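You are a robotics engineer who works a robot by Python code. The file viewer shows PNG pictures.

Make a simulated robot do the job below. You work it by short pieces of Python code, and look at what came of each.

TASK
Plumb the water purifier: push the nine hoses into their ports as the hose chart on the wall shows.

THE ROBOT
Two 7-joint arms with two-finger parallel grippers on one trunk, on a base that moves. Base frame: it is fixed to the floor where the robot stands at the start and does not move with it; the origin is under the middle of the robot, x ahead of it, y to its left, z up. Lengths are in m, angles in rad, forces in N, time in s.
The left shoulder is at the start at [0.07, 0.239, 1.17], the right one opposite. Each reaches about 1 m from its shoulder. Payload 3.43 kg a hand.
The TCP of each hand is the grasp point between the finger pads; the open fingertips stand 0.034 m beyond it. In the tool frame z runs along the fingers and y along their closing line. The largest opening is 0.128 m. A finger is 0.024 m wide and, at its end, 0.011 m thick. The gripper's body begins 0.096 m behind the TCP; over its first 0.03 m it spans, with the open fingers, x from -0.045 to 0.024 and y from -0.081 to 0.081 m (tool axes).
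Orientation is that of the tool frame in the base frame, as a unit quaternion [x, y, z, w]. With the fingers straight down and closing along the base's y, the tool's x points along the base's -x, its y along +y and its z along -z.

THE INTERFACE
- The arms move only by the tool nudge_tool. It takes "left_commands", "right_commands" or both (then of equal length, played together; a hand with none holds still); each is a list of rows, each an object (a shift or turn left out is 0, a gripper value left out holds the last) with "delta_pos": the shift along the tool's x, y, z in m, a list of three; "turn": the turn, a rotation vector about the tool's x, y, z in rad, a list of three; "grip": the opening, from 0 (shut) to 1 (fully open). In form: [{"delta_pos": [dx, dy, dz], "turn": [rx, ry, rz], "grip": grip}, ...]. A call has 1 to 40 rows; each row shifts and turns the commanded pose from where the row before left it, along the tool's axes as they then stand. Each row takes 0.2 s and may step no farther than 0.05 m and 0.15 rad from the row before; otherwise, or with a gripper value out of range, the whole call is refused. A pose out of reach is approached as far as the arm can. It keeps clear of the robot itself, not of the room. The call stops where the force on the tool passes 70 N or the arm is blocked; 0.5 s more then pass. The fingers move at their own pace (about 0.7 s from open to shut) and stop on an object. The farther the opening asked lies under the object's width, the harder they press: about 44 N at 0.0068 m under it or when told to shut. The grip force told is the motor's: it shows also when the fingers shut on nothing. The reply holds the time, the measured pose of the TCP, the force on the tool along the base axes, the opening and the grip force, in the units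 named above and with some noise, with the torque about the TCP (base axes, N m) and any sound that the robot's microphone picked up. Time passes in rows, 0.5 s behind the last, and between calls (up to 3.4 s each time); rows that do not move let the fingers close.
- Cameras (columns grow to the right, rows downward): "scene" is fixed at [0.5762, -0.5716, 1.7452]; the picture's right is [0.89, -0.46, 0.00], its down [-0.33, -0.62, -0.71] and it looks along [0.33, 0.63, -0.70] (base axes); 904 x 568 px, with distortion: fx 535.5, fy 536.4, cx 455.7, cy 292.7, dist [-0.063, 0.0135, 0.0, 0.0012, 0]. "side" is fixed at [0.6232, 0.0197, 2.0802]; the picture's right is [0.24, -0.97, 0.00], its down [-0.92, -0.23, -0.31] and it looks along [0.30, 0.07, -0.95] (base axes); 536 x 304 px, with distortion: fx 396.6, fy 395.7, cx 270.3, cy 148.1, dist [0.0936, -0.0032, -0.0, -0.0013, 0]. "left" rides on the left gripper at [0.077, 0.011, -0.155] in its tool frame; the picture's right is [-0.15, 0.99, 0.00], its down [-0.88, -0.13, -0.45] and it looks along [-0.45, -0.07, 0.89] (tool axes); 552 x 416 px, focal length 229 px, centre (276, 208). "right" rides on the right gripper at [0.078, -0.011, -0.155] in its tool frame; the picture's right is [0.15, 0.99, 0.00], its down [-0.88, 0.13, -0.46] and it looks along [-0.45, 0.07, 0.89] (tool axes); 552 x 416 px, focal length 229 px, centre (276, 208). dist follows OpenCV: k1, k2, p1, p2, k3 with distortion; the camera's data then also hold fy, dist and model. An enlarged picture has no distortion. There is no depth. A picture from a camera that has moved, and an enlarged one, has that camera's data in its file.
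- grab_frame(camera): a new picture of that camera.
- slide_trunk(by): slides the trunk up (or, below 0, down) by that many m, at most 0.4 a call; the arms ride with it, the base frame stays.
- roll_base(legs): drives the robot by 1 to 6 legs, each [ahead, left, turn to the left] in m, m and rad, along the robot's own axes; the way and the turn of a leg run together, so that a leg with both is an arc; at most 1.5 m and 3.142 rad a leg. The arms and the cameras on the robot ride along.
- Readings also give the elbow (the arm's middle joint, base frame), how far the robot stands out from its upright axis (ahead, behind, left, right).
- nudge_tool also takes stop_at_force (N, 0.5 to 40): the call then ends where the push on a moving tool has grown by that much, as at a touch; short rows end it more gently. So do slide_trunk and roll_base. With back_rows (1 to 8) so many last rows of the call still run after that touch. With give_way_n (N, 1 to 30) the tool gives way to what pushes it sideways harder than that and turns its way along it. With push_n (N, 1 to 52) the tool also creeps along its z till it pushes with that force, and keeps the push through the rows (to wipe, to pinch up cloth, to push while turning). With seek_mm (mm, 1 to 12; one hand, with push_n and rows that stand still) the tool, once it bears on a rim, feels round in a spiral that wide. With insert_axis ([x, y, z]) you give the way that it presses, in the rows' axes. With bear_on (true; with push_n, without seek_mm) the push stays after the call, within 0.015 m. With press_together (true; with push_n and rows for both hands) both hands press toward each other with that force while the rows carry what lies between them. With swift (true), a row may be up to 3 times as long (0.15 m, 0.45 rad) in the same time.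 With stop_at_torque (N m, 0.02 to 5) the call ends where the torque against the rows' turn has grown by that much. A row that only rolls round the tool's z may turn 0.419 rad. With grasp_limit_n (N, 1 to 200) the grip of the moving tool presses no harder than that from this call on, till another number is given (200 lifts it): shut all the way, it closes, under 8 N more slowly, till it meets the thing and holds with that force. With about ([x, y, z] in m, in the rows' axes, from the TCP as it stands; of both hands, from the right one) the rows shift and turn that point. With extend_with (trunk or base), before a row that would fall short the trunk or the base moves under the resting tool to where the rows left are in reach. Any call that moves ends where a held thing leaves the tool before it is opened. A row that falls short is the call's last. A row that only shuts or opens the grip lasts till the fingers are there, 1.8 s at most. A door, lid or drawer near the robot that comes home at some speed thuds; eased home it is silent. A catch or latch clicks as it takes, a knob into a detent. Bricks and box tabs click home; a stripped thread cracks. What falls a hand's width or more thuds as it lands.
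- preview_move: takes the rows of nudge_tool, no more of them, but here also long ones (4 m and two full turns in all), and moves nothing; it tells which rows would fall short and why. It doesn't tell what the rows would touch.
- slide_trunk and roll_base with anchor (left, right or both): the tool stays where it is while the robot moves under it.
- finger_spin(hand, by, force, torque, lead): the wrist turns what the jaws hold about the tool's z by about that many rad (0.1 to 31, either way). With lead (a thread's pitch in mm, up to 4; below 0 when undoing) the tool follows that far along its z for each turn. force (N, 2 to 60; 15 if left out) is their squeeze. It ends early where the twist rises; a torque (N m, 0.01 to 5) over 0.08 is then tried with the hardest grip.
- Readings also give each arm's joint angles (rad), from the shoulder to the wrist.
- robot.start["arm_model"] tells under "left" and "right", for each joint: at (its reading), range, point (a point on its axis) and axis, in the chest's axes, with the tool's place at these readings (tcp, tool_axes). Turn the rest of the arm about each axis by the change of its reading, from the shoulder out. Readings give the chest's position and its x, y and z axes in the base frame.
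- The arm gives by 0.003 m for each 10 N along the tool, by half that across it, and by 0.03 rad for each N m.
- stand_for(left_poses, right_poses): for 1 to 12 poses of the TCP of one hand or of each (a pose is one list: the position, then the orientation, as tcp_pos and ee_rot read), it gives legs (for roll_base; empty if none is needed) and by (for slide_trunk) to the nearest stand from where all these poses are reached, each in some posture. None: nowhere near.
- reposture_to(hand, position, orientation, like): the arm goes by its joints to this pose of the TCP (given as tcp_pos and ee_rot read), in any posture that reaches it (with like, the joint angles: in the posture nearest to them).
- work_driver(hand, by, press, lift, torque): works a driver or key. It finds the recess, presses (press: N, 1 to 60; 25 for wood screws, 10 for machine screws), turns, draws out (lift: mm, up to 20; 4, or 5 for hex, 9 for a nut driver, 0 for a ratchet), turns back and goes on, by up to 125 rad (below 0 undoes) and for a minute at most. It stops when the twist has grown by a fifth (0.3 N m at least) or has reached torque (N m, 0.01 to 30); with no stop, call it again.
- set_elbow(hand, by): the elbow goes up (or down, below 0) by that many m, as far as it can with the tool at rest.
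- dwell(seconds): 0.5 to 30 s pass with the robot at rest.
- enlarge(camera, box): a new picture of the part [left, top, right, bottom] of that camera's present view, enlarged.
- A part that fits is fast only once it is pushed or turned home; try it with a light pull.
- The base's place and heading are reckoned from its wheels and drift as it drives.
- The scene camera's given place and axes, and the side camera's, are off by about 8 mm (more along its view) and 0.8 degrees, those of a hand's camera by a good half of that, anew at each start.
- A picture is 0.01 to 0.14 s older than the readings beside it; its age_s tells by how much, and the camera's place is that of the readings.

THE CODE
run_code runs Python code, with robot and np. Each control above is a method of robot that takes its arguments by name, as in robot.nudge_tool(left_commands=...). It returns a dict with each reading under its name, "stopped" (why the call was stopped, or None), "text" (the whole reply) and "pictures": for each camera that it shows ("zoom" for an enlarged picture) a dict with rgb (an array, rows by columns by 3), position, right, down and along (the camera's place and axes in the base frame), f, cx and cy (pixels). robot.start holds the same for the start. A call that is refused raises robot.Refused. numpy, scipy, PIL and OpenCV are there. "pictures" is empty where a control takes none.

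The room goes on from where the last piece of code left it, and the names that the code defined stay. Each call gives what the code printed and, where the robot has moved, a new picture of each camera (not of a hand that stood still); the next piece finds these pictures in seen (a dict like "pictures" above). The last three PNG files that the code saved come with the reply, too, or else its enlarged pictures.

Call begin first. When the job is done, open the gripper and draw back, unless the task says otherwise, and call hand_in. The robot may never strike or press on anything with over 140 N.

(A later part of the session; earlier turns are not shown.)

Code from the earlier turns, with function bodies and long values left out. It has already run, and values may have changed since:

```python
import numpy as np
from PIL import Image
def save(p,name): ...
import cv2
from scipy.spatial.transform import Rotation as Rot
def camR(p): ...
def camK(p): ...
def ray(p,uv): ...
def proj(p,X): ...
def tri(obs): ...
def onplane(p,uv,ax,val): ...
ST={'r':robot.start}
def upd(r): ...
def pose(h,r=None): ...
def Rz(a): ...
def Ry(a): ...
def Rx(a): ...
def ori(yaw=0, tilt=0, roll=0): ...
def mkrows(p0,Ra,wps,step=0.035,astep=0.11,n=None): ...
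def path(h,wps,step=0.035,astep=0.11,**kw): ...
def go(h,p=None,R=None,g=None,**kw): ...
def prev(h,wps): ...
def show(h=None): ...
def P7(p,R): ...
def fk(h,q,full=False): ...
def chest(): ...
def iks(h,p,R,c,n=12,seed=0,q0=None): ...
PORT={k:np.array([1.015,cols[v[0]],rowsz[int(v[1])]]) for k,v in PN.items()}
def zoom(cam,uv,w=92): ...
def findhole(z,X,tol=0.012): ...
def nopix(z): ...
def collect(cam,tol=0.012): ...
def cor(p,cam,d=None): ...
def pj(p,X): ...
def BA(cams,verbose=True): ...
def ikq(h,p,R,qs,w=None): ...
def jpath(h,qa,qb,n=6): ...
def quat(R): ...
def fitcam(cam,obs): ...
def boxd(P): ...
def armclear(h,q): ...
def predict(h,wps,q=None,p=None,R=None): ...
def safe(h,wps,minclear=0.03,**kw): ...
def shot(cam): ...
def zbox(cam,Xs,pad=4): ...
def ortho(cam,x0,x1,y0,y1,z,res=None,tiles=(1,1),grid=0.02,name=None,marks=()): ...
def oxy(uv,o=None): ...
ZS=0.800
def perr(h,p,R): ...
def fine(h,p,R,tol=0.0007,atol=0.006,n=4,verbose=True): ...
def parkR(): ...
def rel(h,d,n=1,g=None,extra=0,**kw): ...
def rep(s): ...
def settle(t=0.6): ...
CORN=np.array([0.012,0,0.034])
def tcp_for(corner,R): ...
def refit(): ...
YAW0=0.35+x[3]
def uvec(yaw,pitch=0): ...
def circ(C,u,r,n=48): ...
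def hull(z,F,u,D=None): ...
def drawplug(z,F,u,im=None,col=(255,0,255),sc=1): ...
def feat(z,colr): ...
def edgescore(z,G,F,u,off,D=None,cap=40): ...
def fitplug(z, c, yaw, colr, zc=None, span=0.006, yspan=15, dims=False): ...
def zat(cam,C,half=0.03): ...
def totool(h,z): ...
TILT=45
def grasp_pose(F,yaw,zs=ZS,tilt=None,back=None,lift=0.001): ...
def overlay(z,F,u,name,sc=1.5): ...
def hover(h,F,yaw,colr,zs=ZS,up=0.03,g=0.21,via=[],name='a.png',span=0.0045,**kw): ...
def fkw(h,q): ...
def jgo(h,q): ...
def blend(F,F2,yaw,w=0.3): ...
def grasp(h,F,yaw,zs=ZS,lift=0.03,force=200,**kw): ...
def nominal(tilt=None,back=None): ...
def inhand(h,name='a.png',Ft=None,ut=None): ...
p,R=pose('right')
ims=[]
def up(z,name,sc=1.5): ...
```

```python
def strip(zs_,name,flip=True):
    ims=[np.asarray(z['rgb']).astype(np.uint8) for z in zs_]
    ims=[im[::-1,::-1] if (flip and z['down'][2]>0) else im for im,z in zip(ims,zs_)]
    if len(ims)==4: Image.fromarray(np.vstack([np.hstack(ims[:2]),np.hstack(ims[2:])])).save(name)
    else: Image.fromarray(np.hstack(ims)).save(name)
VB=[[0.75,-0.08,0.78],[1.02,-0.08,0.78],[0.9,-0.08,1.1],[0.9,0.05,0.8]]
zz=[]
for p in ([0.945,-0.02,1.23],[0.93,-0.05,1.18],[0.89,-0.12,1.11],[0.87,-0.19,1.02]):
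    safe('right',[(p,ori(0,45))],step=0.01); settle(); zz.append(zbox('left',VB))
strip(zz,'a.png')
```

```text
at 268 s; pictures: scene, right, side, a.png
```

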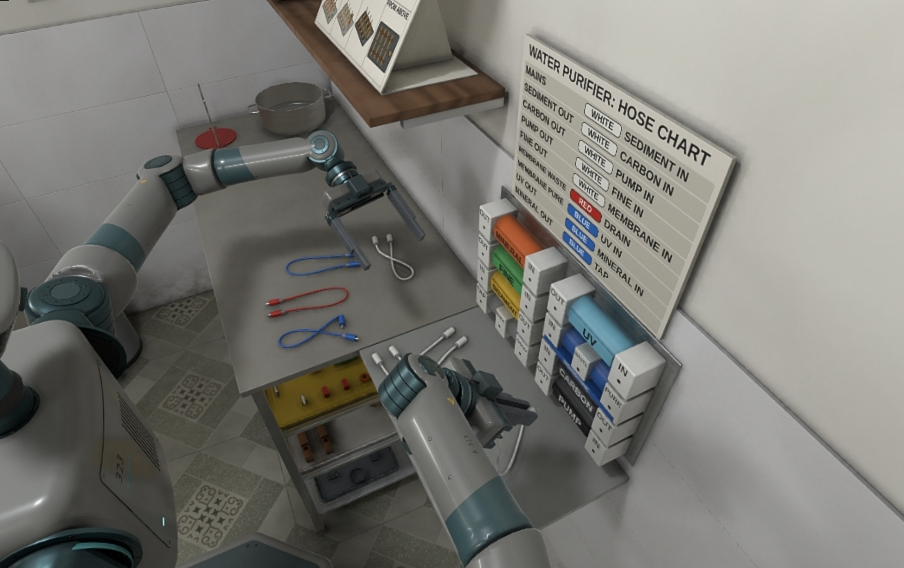

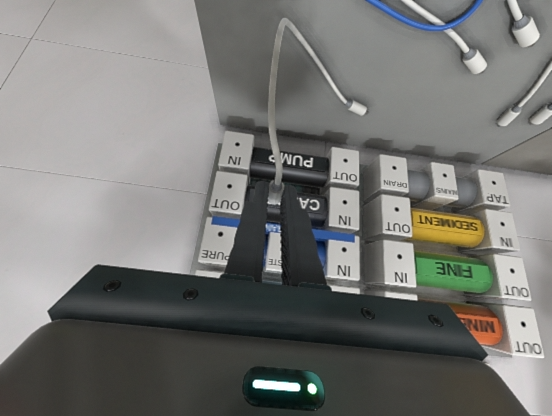

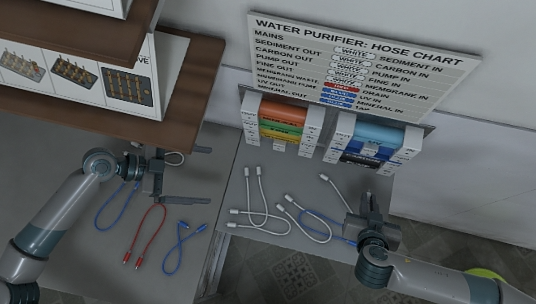

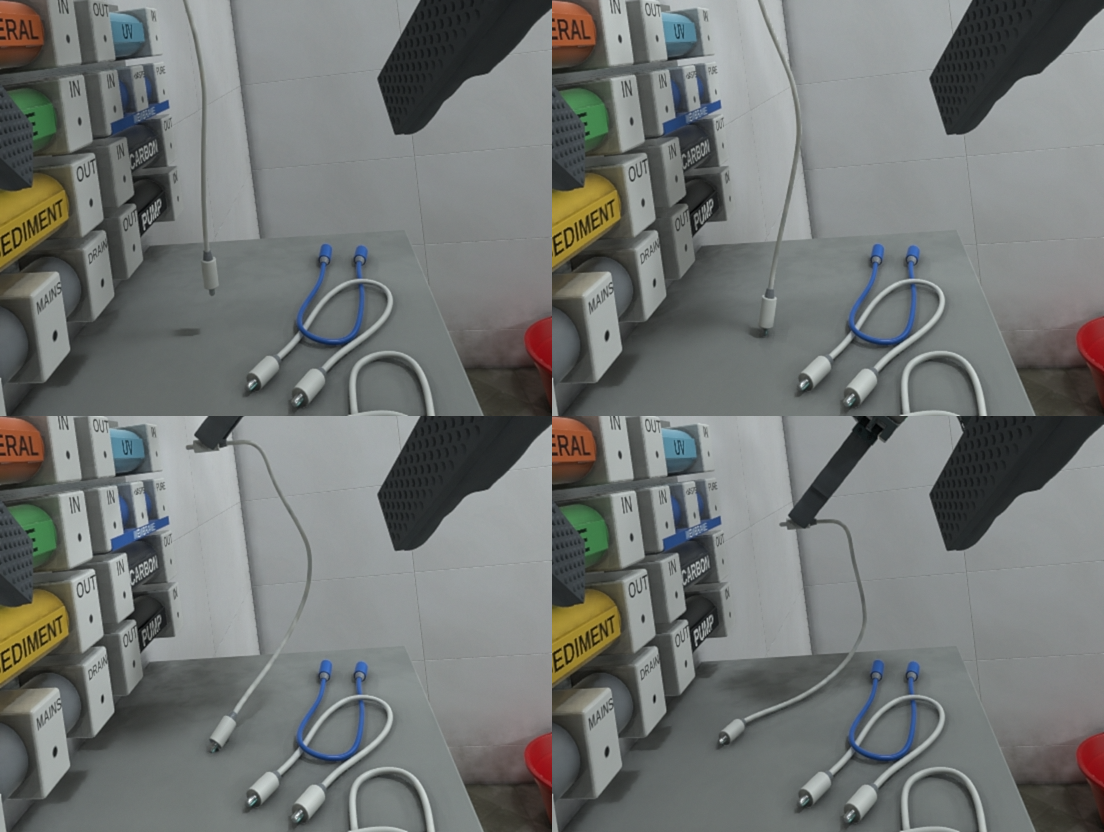

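```python
def insert_pose(port,Ft,ut,stand,roll=0,tilt=None):
    R=ori(YAW0,tilt or TILT,roll); a=uvec(YAW0)
    # turn so that the held plug's own axis lies along the port's axis
    v=R@ut; ax=np.cross(v,a); R=Rot.from_rotvec(ax/max(np.linalg.norm(ax),1e-9)*np.arcsin(min(1,np.linalg.norm(ax)))).as_matrix()@R
    return PORT[port]-a*stand-R@Ft,R
Ft,ut=nominal()
p,R=insert_pose('PUMP_IN',Ft,ut,0.028)
safe('right',[([0.90,-0.235,0.94],R),(p,R)],step=0.012); settle(); show('right')
def look_port(h,port,Ft,ut,name='a.png',sc=2):
    p,R=pose(h); z=zat(h,p+R@Ft,0.02)
    im=cv2.resize(np.asarray(z['rgb']).astype(np.uint8),None,fx=sc,fy=sc,interpolation=cv2.INTER_CUBIC)
    im=np.clip((im/255.)**0.75*255,0,255).astype(np.uint8)
    drawplug(z,p+R@Ft,R@ut,im,sc=sc)
    uv=pj(z,circ(PORT[port],uvec(YAW0),0.0032))[0]; cv2.polylines(im,[np.round(((uv+0.5)*sc-0.5)*16).astype(np.int32)],True,(0,255,0),1,cv2.LINE_AA,4)
    Image.fromarray(im).save(name); return z
z=look_port('right','PUMP_IN',Ft,ut)
p,R=pose('right'); zl=zat('left',p+R@Ft,0.03); overlay(zl,p+R@Ft,R@ut,'b.png',sc=2)
```

```text
right p [ 0.9449 -0.2487  0.903 ] z [ 0.7074  0.0063 -0.7067] y [-0.0041  1.      0.0048] F [0.1, 0.3, 0.1] w 0.0119 gf 44.0 elb [0.6407, -0.5601, 1.1387] q [1.491, 0.674, -1.744, 1.916, 0.632, -1.211, 1.487]
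at 276 s; pictures: scene, right, side, a.png, b.png
```

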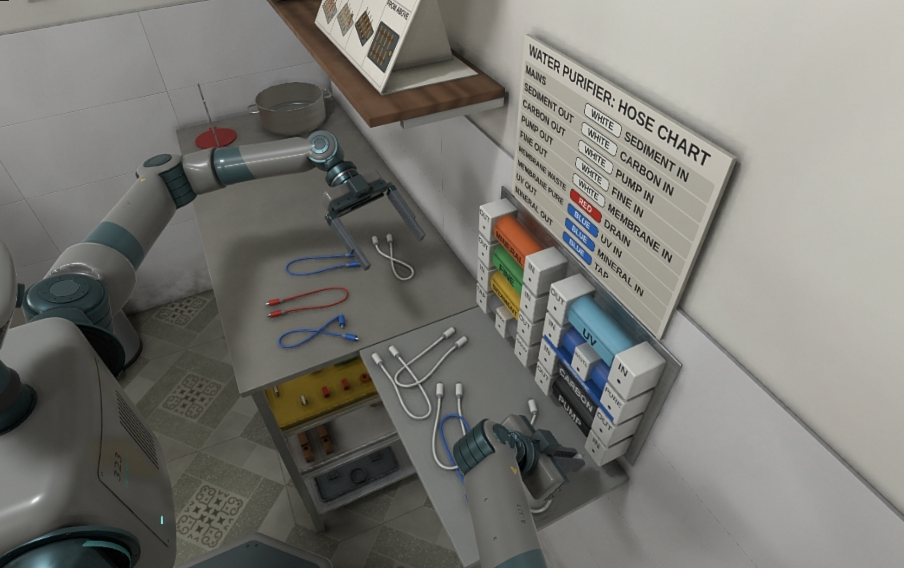

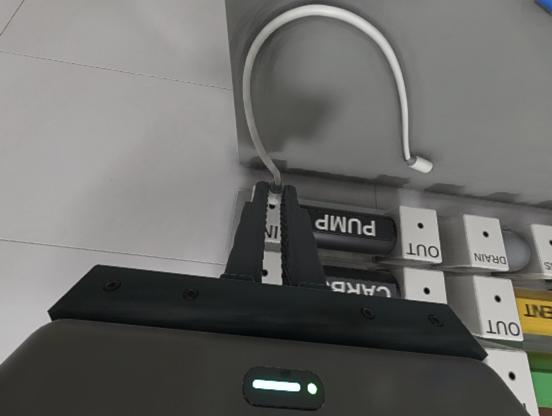

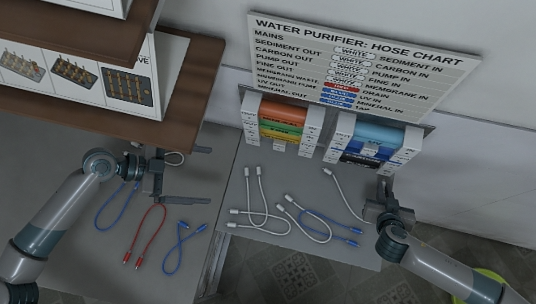

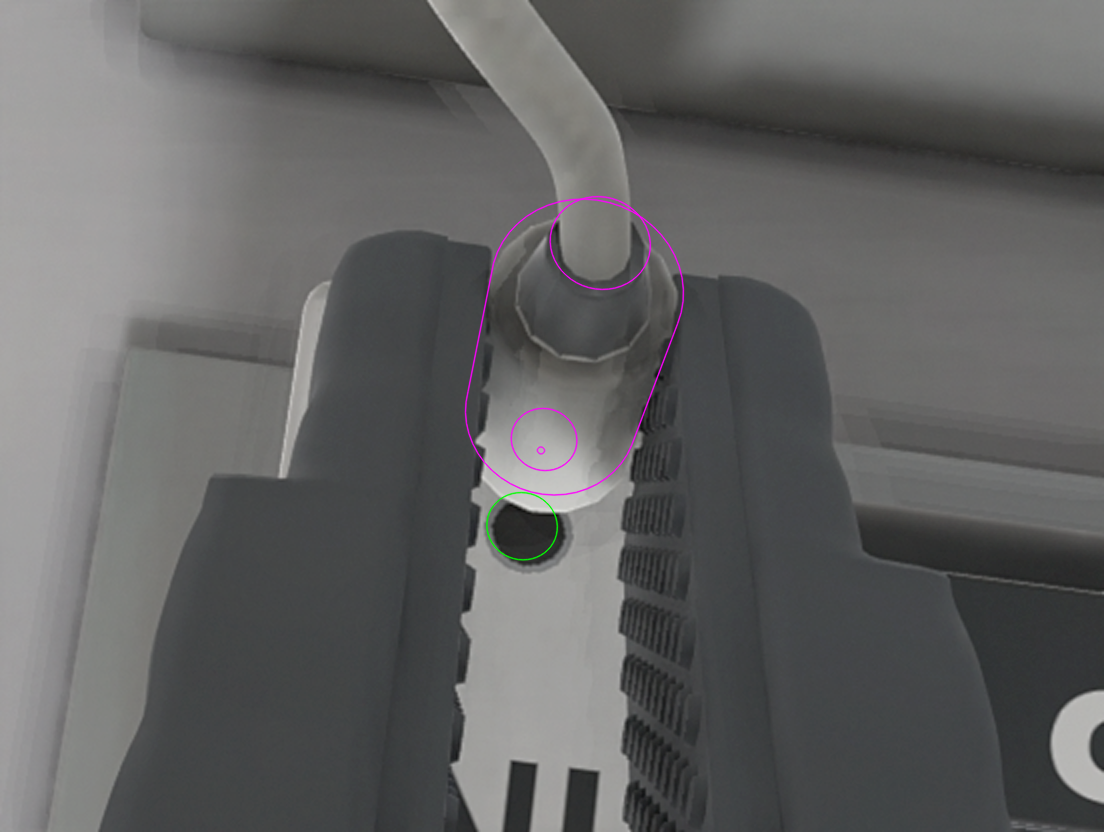

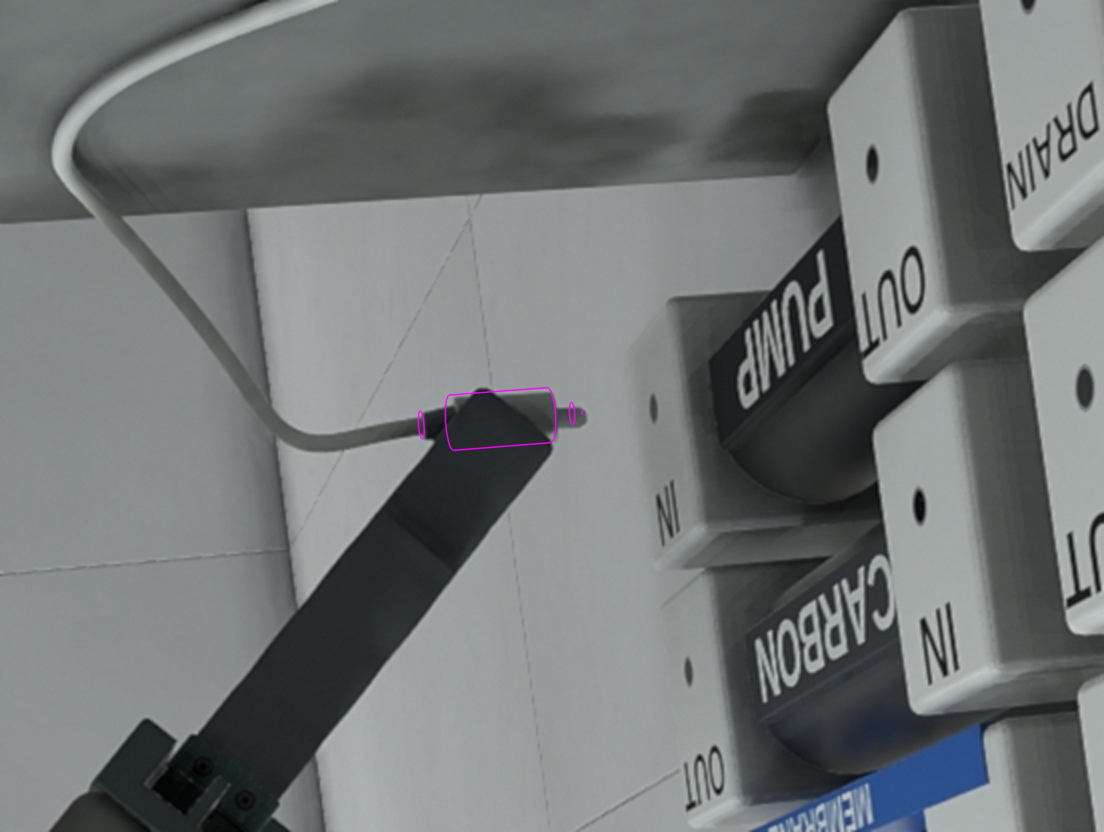

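```python
r=robot.enlarge(camera='right',box=[230,160,322,229]); print([k for k in r.keys()])
def ray_plane(z,uv,port):
    o,v=ray(z,uv); a=uvec(YAW0); return o+v*((PORT[port]-o)@a)/(v@a)
p,R=pose('right')
H=ray_plane(z,np.array([528.5,533.5])/2-0.25,'PUMP_IN'); print('hole',H,(H-PORT['PUMP_IN'])*1000)
Fw=p+R@Ft+np.array([0,0,0.0014])
d=H-Fw; a=uvec(YAW0); lat=d-a*(d@a); print('lat mm',lat*1000,'gap',d@a)
rel('right',lat+a*(d@a-0.013),n=3); settle()
log=[]
for i in range(18):
    r=rel('right',a*0.001,n=1,extra=2); p,R=pose('right'); f=np.array(r['right_wrist_force'])
    gap=(PORT['PUMP_IN']-(p+R@Ft))@a
    print(i,round(gap*1000,1),f,r['right_torque'])
    if np.linalg.norm(f)>6: break
z=look_port('right','PUMP_IN',Ft,ut)
p,R=pose('right'); zl=zat('left',p+R@Ft,0.03); up(zl,'b.png',sc=2)
```

```text
['stopped', 'text', '6.00 times; it has an f, cx and cy of its own', 'pictures']
hole [ 1.0081 -0.2475  0.878 ] [-0.0031  0.7072  0.6852]
lat mm [-0.0036  0.823   0.0795] gap 0.027182868223299034
0 14.6 [-0.4  0.4 -0.8] [0.01, -0.01, -0.01]
1 12.7 [ 0.3  0.  -0.3] [0.01, 0.02, -0.05]
2 12.2 [-0.8  0.3 -1.2] [-0.01, 0.03, 0.01]
3 9.9 [ 0.  -0.7 -1.2] [-0.03, 0.01, 0.0]
4 10.1 [-0.4 -0.8  0.4] [-0.05, 0.06, -0.03]
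5 9.9 [-2.2  0.2 -3.3] [-0.01, 0.16, -0.02]
6 8.2 [-2.9 -0.6 -2.2] [-0.03, 0.22, -0.02]
7 8.2 [-3.3 -1.1 -3.1] [-0.02, 0.2, -0.06]
8 8.6 [-4.5 -2.6 -2.9] [-0.05, 0.24, -0.08]
9 6.7 [-6.  -1.9 -1.7] [-0.03, 0.26, -0.08]
at 285 s; pictures: scene, right, side, a.png, b.png
```

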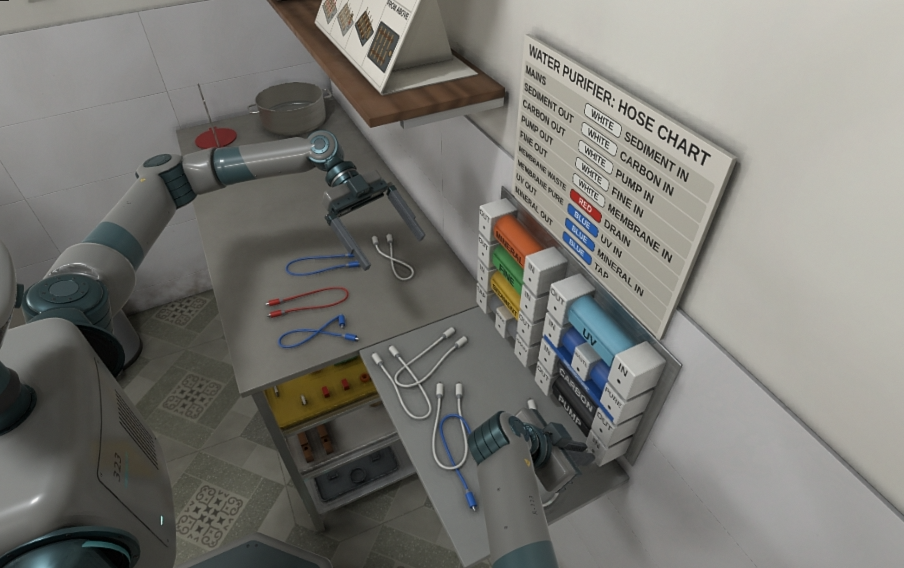

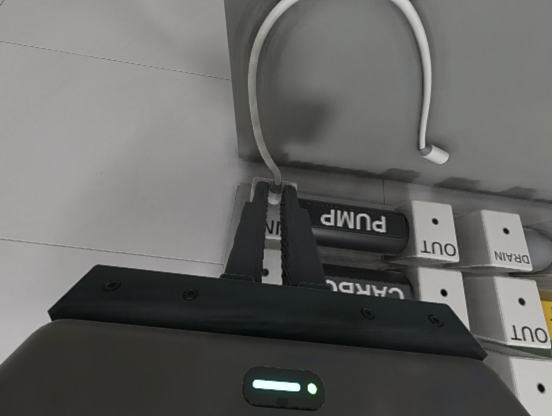

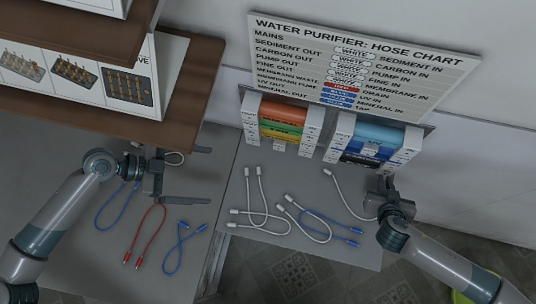

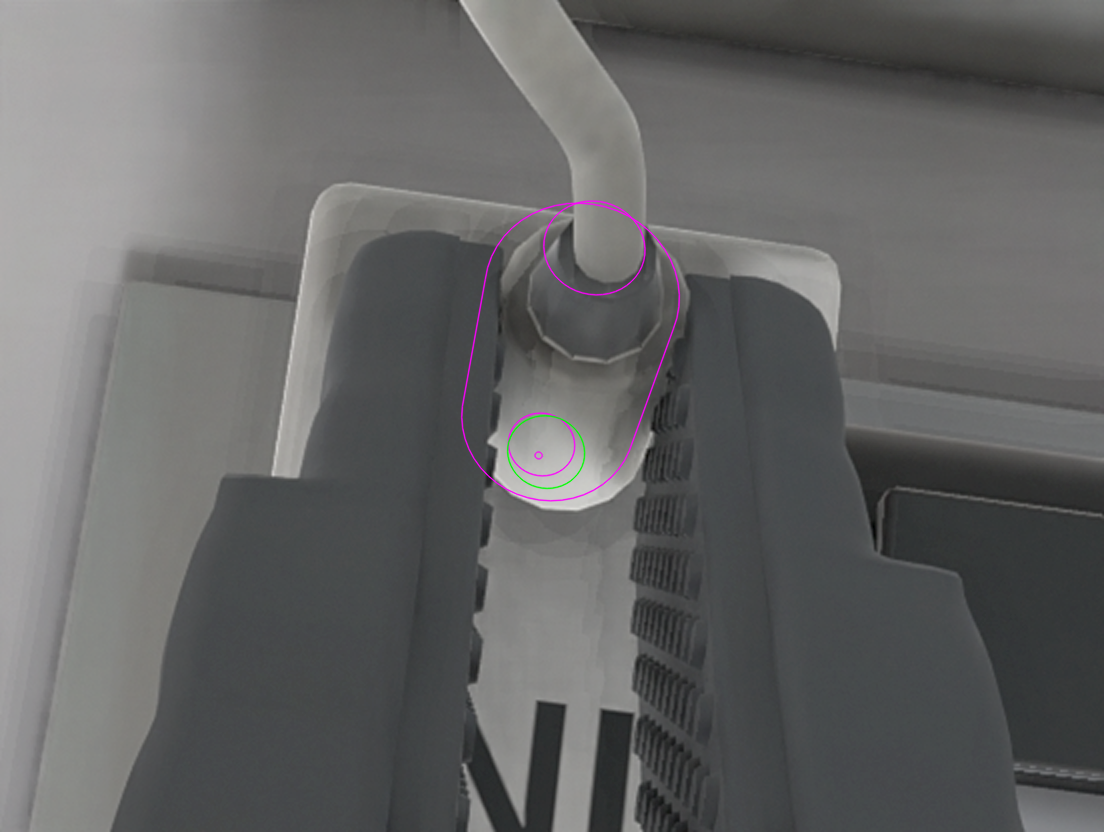

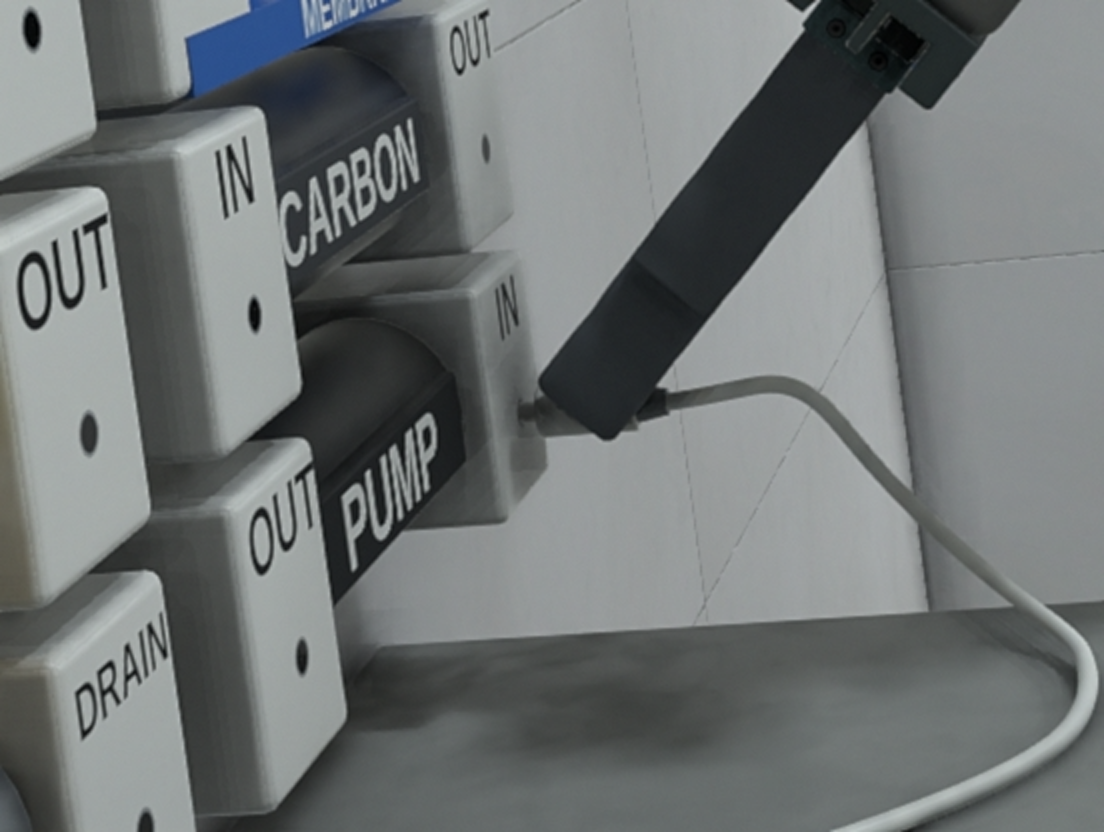

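```python
for i in range(22):
    f=np.array(ST['r']['right_wrist_force']); fl=f-a*(f@a)
    r=rel('right',a*0.001+np.clip(fl*0.00012,-0.0005,0.0005),n=1,extra=2); p,R=pose('right'); f=np.array(r['right_wrist_force'])
    gap=(PORT['PUMP_IN']-(p+R@Ft))@a
    print(i,round(gap*1000,1),f,r['right_torque'],r['right_width'],[k for k in r if k not in ST.get('keys',r)])
    ST['keys']=list(r.keys())
    if -f@a>22 or gap<-0.003: break
print(r['text'])
z=look_port('right','PUMP_IN',Ft,ut)
p,R=pose('right'); zl=zat('left',p+R@Ft,0.03); up(zl,'b.png',sc=2)
```

```text
0 6.3 [-7.7 -0.8 -1. ] [-0.05, 0.26, 0.01] 0.0119 []
1 5.4 [-8.8 -2.3 -0.2] [-0.03, 0.27, -0.09] 0.0119 []
2 5.2 [-10.7  -1.9   0.2] [-0.06, 0.28, -0.09] 0.0119 []
3 3.2 [-11.4  -0.9  -0.2] [-0.05, 0.3, -0.02] 0.0119 []
4 3.1 [-12.3  -0.9   0.2] [-0.03, 0.32, -0.04] 0.0119 []
5 1.7 [-7.9 -0.3 -1.5] [-0.02, 0.26, 0.03] 0.0119 ['heard']
6 1.5 [-9.1 -1.2 -0.1] [-0.03, 0.29, -0.04] 0.0119 []
7 1.1 [-10.7  -1.9   0.2] [-0.04, 0.33, -0.1] 0.0119 []
8 1.1 [-12.   -0.7   0.7] [-0.04, 0.35, -0.08] 0.0119 []
9 1.0 [-15.6  -0.5   0.8] [0.0, 0.38, -0.08] 0.0119 []
10 1.1 [-16.9  -0.1  -0.1] [-0.02, 0.42, -0.07] 0.0119 []
11 1.1 [-19.9  -1.7   0.7] [-0.04, 0.47, -0.06] 0.0119 []
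12 1.1 [-23.4  -0.6   0.5] [-0.02, 0.52, -0.08] 0.0119 []
time: 293.9
left_tcp_pos: [0.8301, 0.267, 1.0512]
left_ee_rot: [0.527, 0.687, -0.305, 0.398]
left_wrist_force: [0.1, -0.1, 0.0]
left_mean force: [0.11, 0.52, -0.25]
left_torque: [-0.01, -0.02, -0.04]
left_width: 0.128
left_grip_force: 0.0
left_joint angles: [1.255, 1.234, -1.166, 1.642, 2.374, -1.089, -1.112]
left_elbow: [0.4552, 0.5586, 1.1341]
right_tcp_pos: [0.9716, -0.2487, 0.9031]
right_ee_rot: [-0.002, 0.928, 0.004, 0.373]
right_wrist_force: [-23.4, -0.6, 0.5]
right_mean force: [-22.13, -0.24, 0.45]
right_torque: [-0.02, 0.52, -0.08]
right_width: 0.0119
right_grip_force: 44.3
right_joint angles: [1.501, 0.635, -1.745, 1.794, 0.693, -1.148, 1.421]
right_elbow: [0.6497, -0.5414, 1.1436]
right joints allow a turn about the tool's z of: [3.142, -5.061]
trunk travel left (down, up): [-0.651, 0.289]
robot x, y, heading: [0.2167, -0.0743, 0.0]
stands out: [0.787, 0.299, 0.709, 0.542]
chest position: [0.2192, -0.0742, 1.1751]
chest axes: [[1.0, 0.0002, -0.0011], [-0.0002, 1.0, -0.0009], [0.0011, 0.0009, 1.0]]
at 294 s; pictures: scene, right, side, a.png, b.png
```

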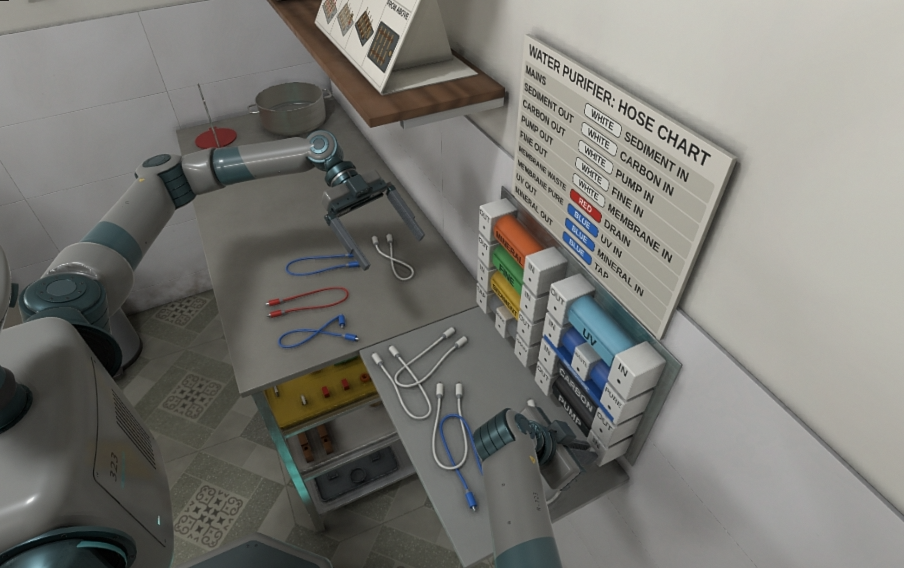

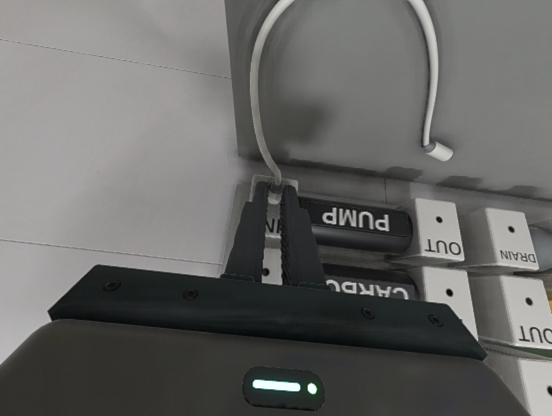

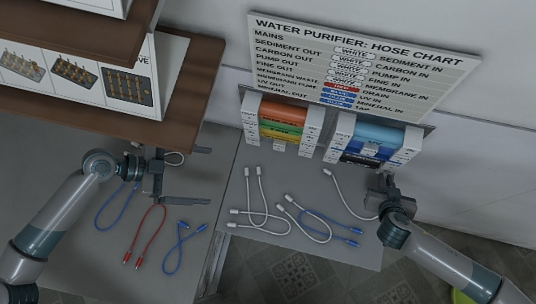

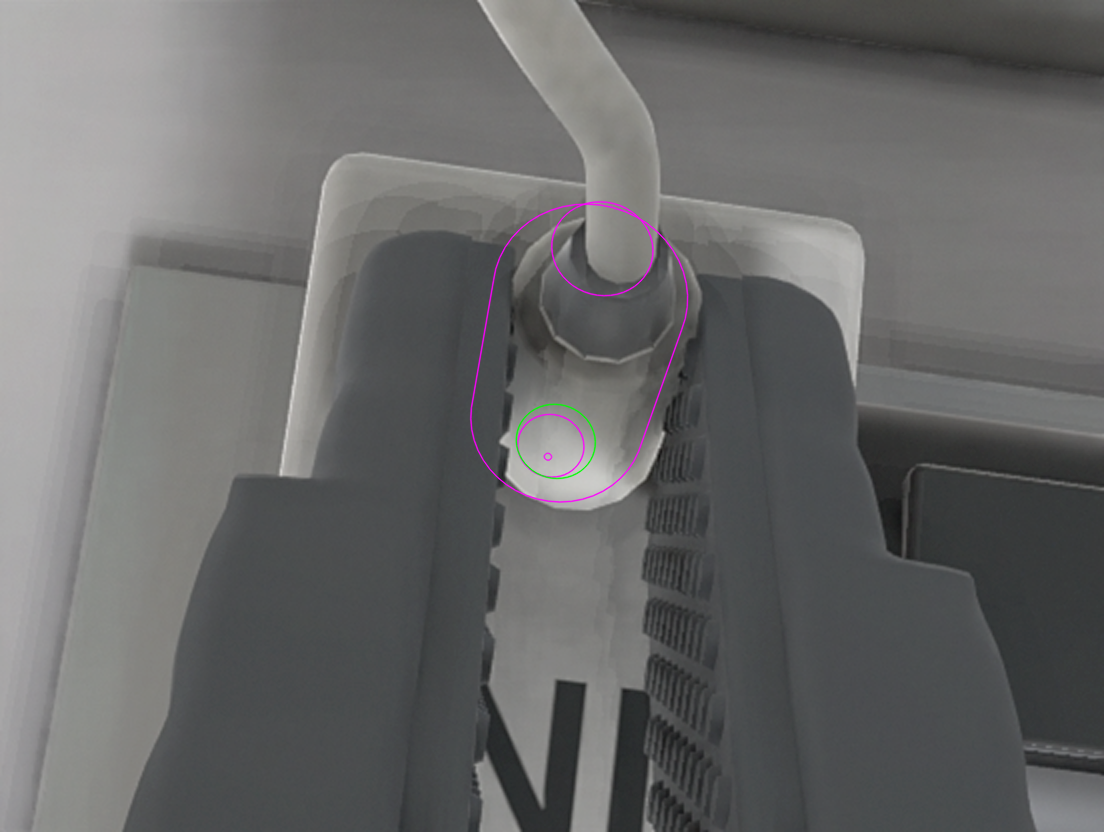

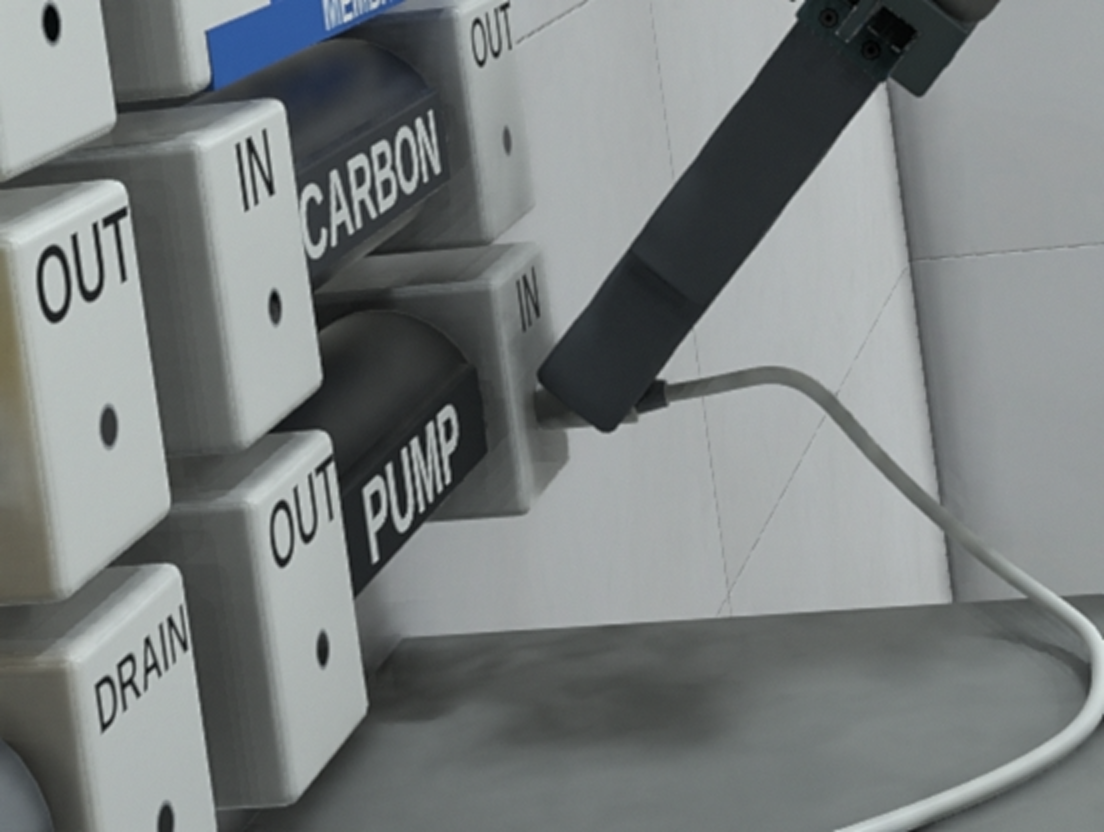

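```python
def upd(r):
    ST['r']=r
    if r.get('stopped'): print('STOPPED:',r['stopped'][:110])
    if 'heard' in r: print('HEARD:',r['heard']); ST.setdefault('heard',[]).append((r.get('time'),r['heard']))
    for l in r['text'].split('\n'):
        if 'short' in l.lower(): print('>>',l)
    return r
def mf(h):
    r=ST['r']; return np.array(r.get(h+'_mean force',r[h+'_wrist_force']))
def pulltest(h,port,Ft,fmax=3.0):
    a=uvec(YAW0); out=[]
    for i in range(24):
        f=mf(h); fa=f@a
        if fa>fmax: break
        st=0.002 if fa<-8 else (0.001 if fa<-1 else 0.0006)
        rel(h,-a*st+np.clip((f-a*fa)*0.0001,-0.0004,0.0004),extra=3); p,R=pose(h)
        gap=(PORT[port]-(p+R@Ft))@a; out.append((round(float(gap*1000),1),round(float(mf(h)@a),1)))
        if gap>0.006: break
    print('pull (gap mm,N)',out)
    ok=mf(h)@a>fmax
    if ok: rel(h,a*0.0012,extra=2)
    return ok
ok=pulltest('right','PUMP_IN',Ft); print(ok,mf('right'))
if ok:
    rel('right',[0,0,0],g=0.22,extra=2)
    rel('right',[-0.035,0,0.045],n=4); settle()
    up(zat('left',PORT['PUMP_IN'],0.03),'b.png',sc=2)
    up(zat('right',PORT['PUMP_IN'],0.03),'a.png',sc=1.5)
```

```text
pull (gap mm,N) [(1.1, -18.1), (1.0, -12.5), (1.1, -7.7), (1.1, -6.2), (1.0, -1.3), (1.1, -1.2), (1.1, 1.5), (1.1, 4.4)]
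True [ 2.67  3.13 -1.02]
at 305 s; pictures: scene, right, side, b.png, a.png
```

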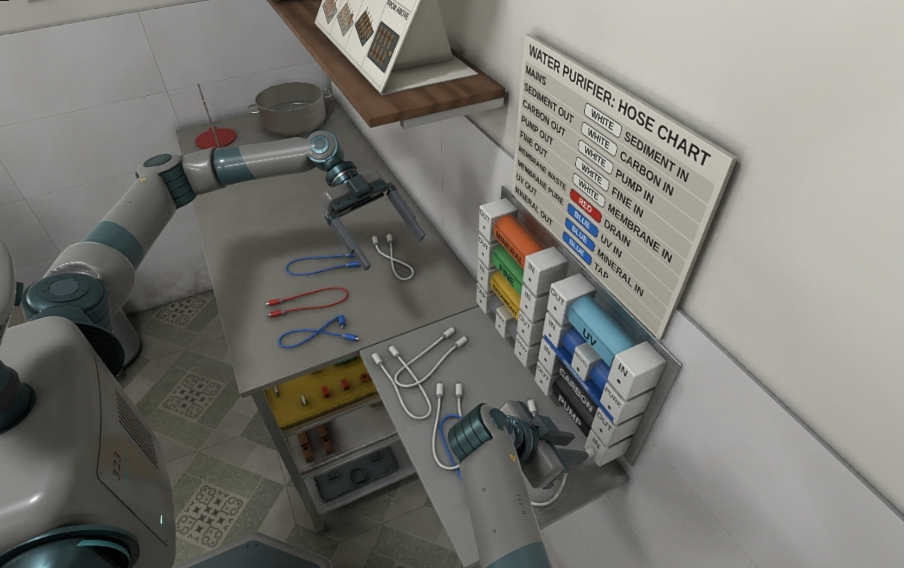

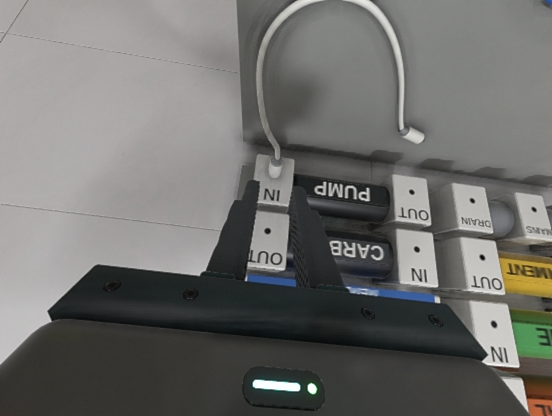

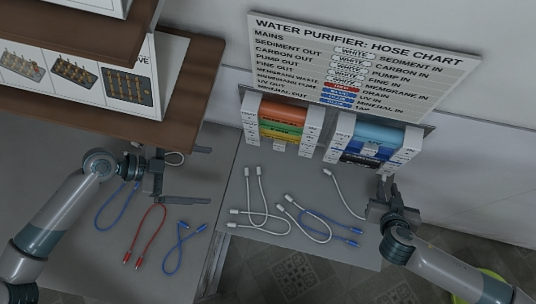

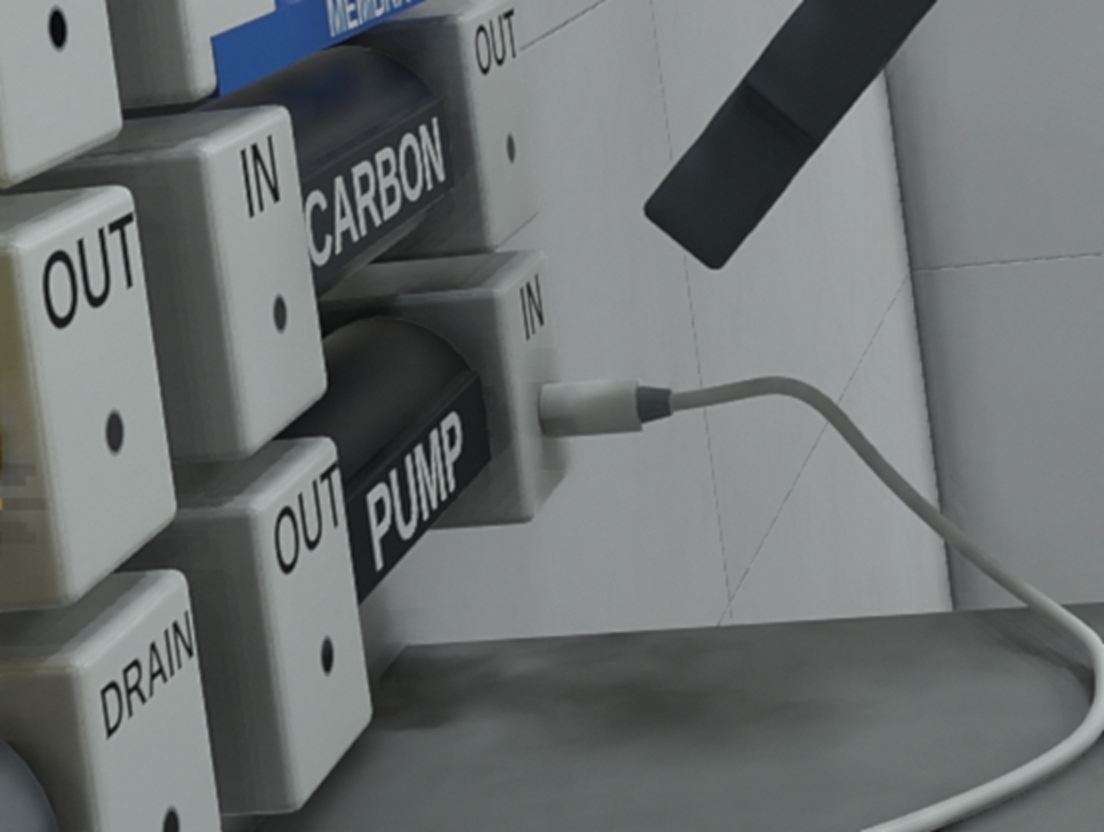

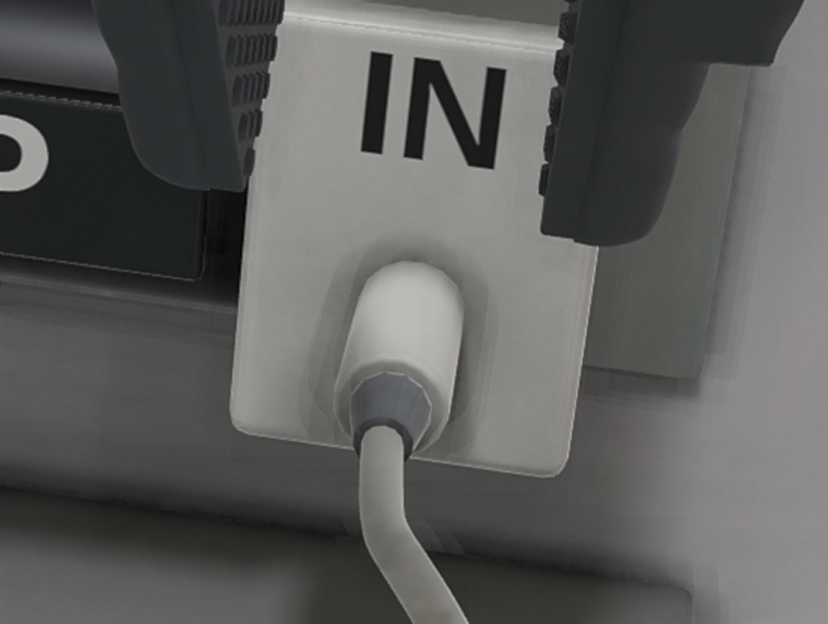

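```python
safe('right',[([0.90,-0.15,0.96],ori(10,30),0.5)]); settle()
o=ortho('right',0.88,1.01,-0.16,0.0,0.807,name='a.png',res=0.0002)
```

```text
at 307 s; pictures: scene, right, side, a.png
```

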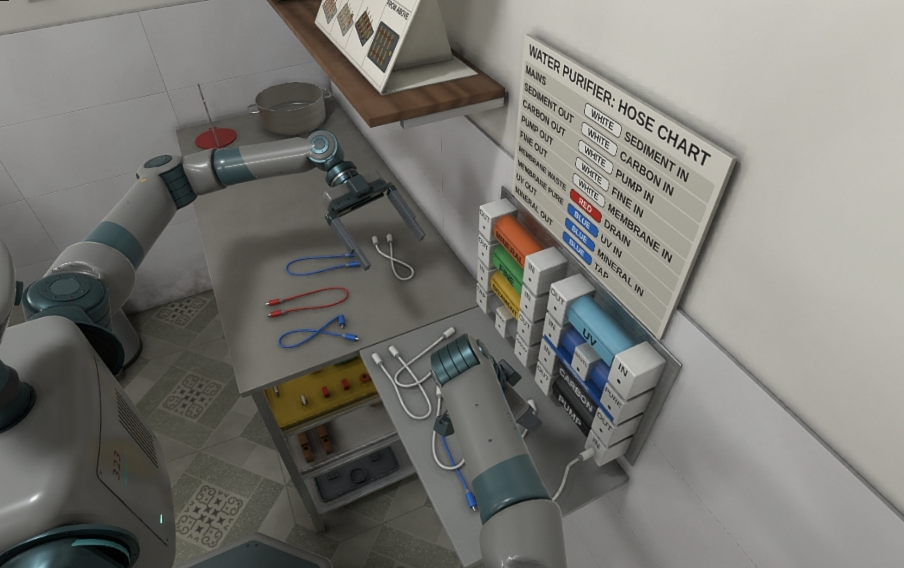

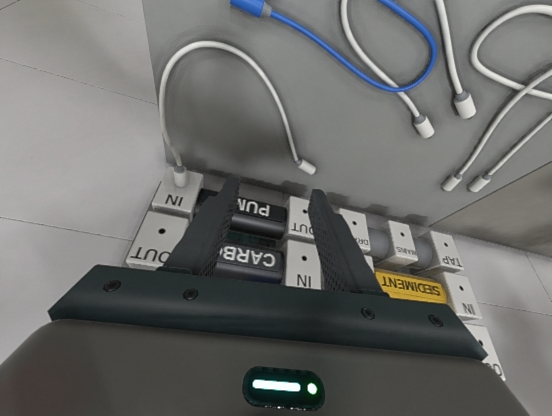

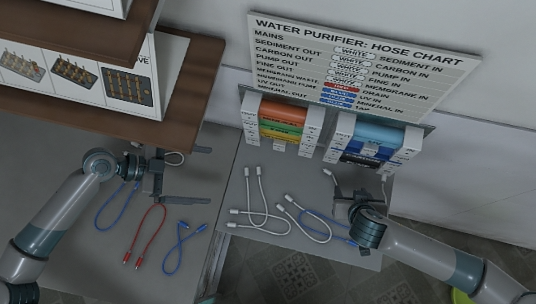

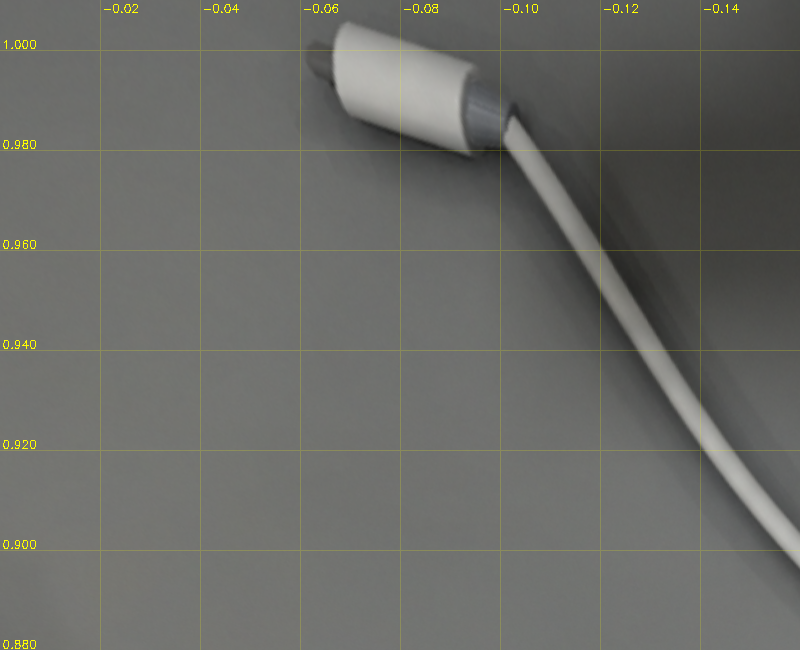

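```python
def pinch(h,xy,yaw,tilt=20,zs=ZS,g=0.2,force=12,via=[]):
    R=ori(yaw,tilt); u=uvec(yaw)
    tgt=np.array([xy[0],xy[1],zs])-u*0.003-R@CORN
    safe(h,list(via)+[(tgt+[0,0,0.04],R,g),(tgt+[0,0,0.008],R)],minclear=0.02,step=0.025); settle()
    e,_=perr(h,tgt+[0,0,0.008],R)
    r=rel(h,[e[0],e[1],-0.013],n=13,stop_at_force=2.5); settle()
    pp,RR=pose(h); print('corner',pp+RR@CORN)
    rel(h,[0,0,0.0005]); rel(h,[0,0,0],g=0,extra=3,grasp_limit_n=force); print('w',ST['r'][h+'_width'],ST['r'][h+'_grip_force'])
pinch('right',(0.95,-0.1245),30,25)
p,R=pose('right')
safe('right',[(p+[-0.005,0,0.003],R),(p+[-0.065,0.03,0.003],ori(20,25))],step=0.008); settle()
rel('right',[0,0,-0.002]); rel('right',[0,0,0],g=0.2,extra=2); rel('right',[-0.01,0,0.08],n=4,g=0.3); settle()
o=ortho('right',0.86,1.01,-0.18,0.0,0.807,name='a.png',res=0.0002)
```

```text
STOPPED: stopped in row 13 (right hand): the force on the tool changed by as much as was asked; the commanded pose now 
corner [ 0.9477 -0.1263  0.7992]
w 0.004 13.6
at 323 s; pictures: scene, right, side, a.png
```

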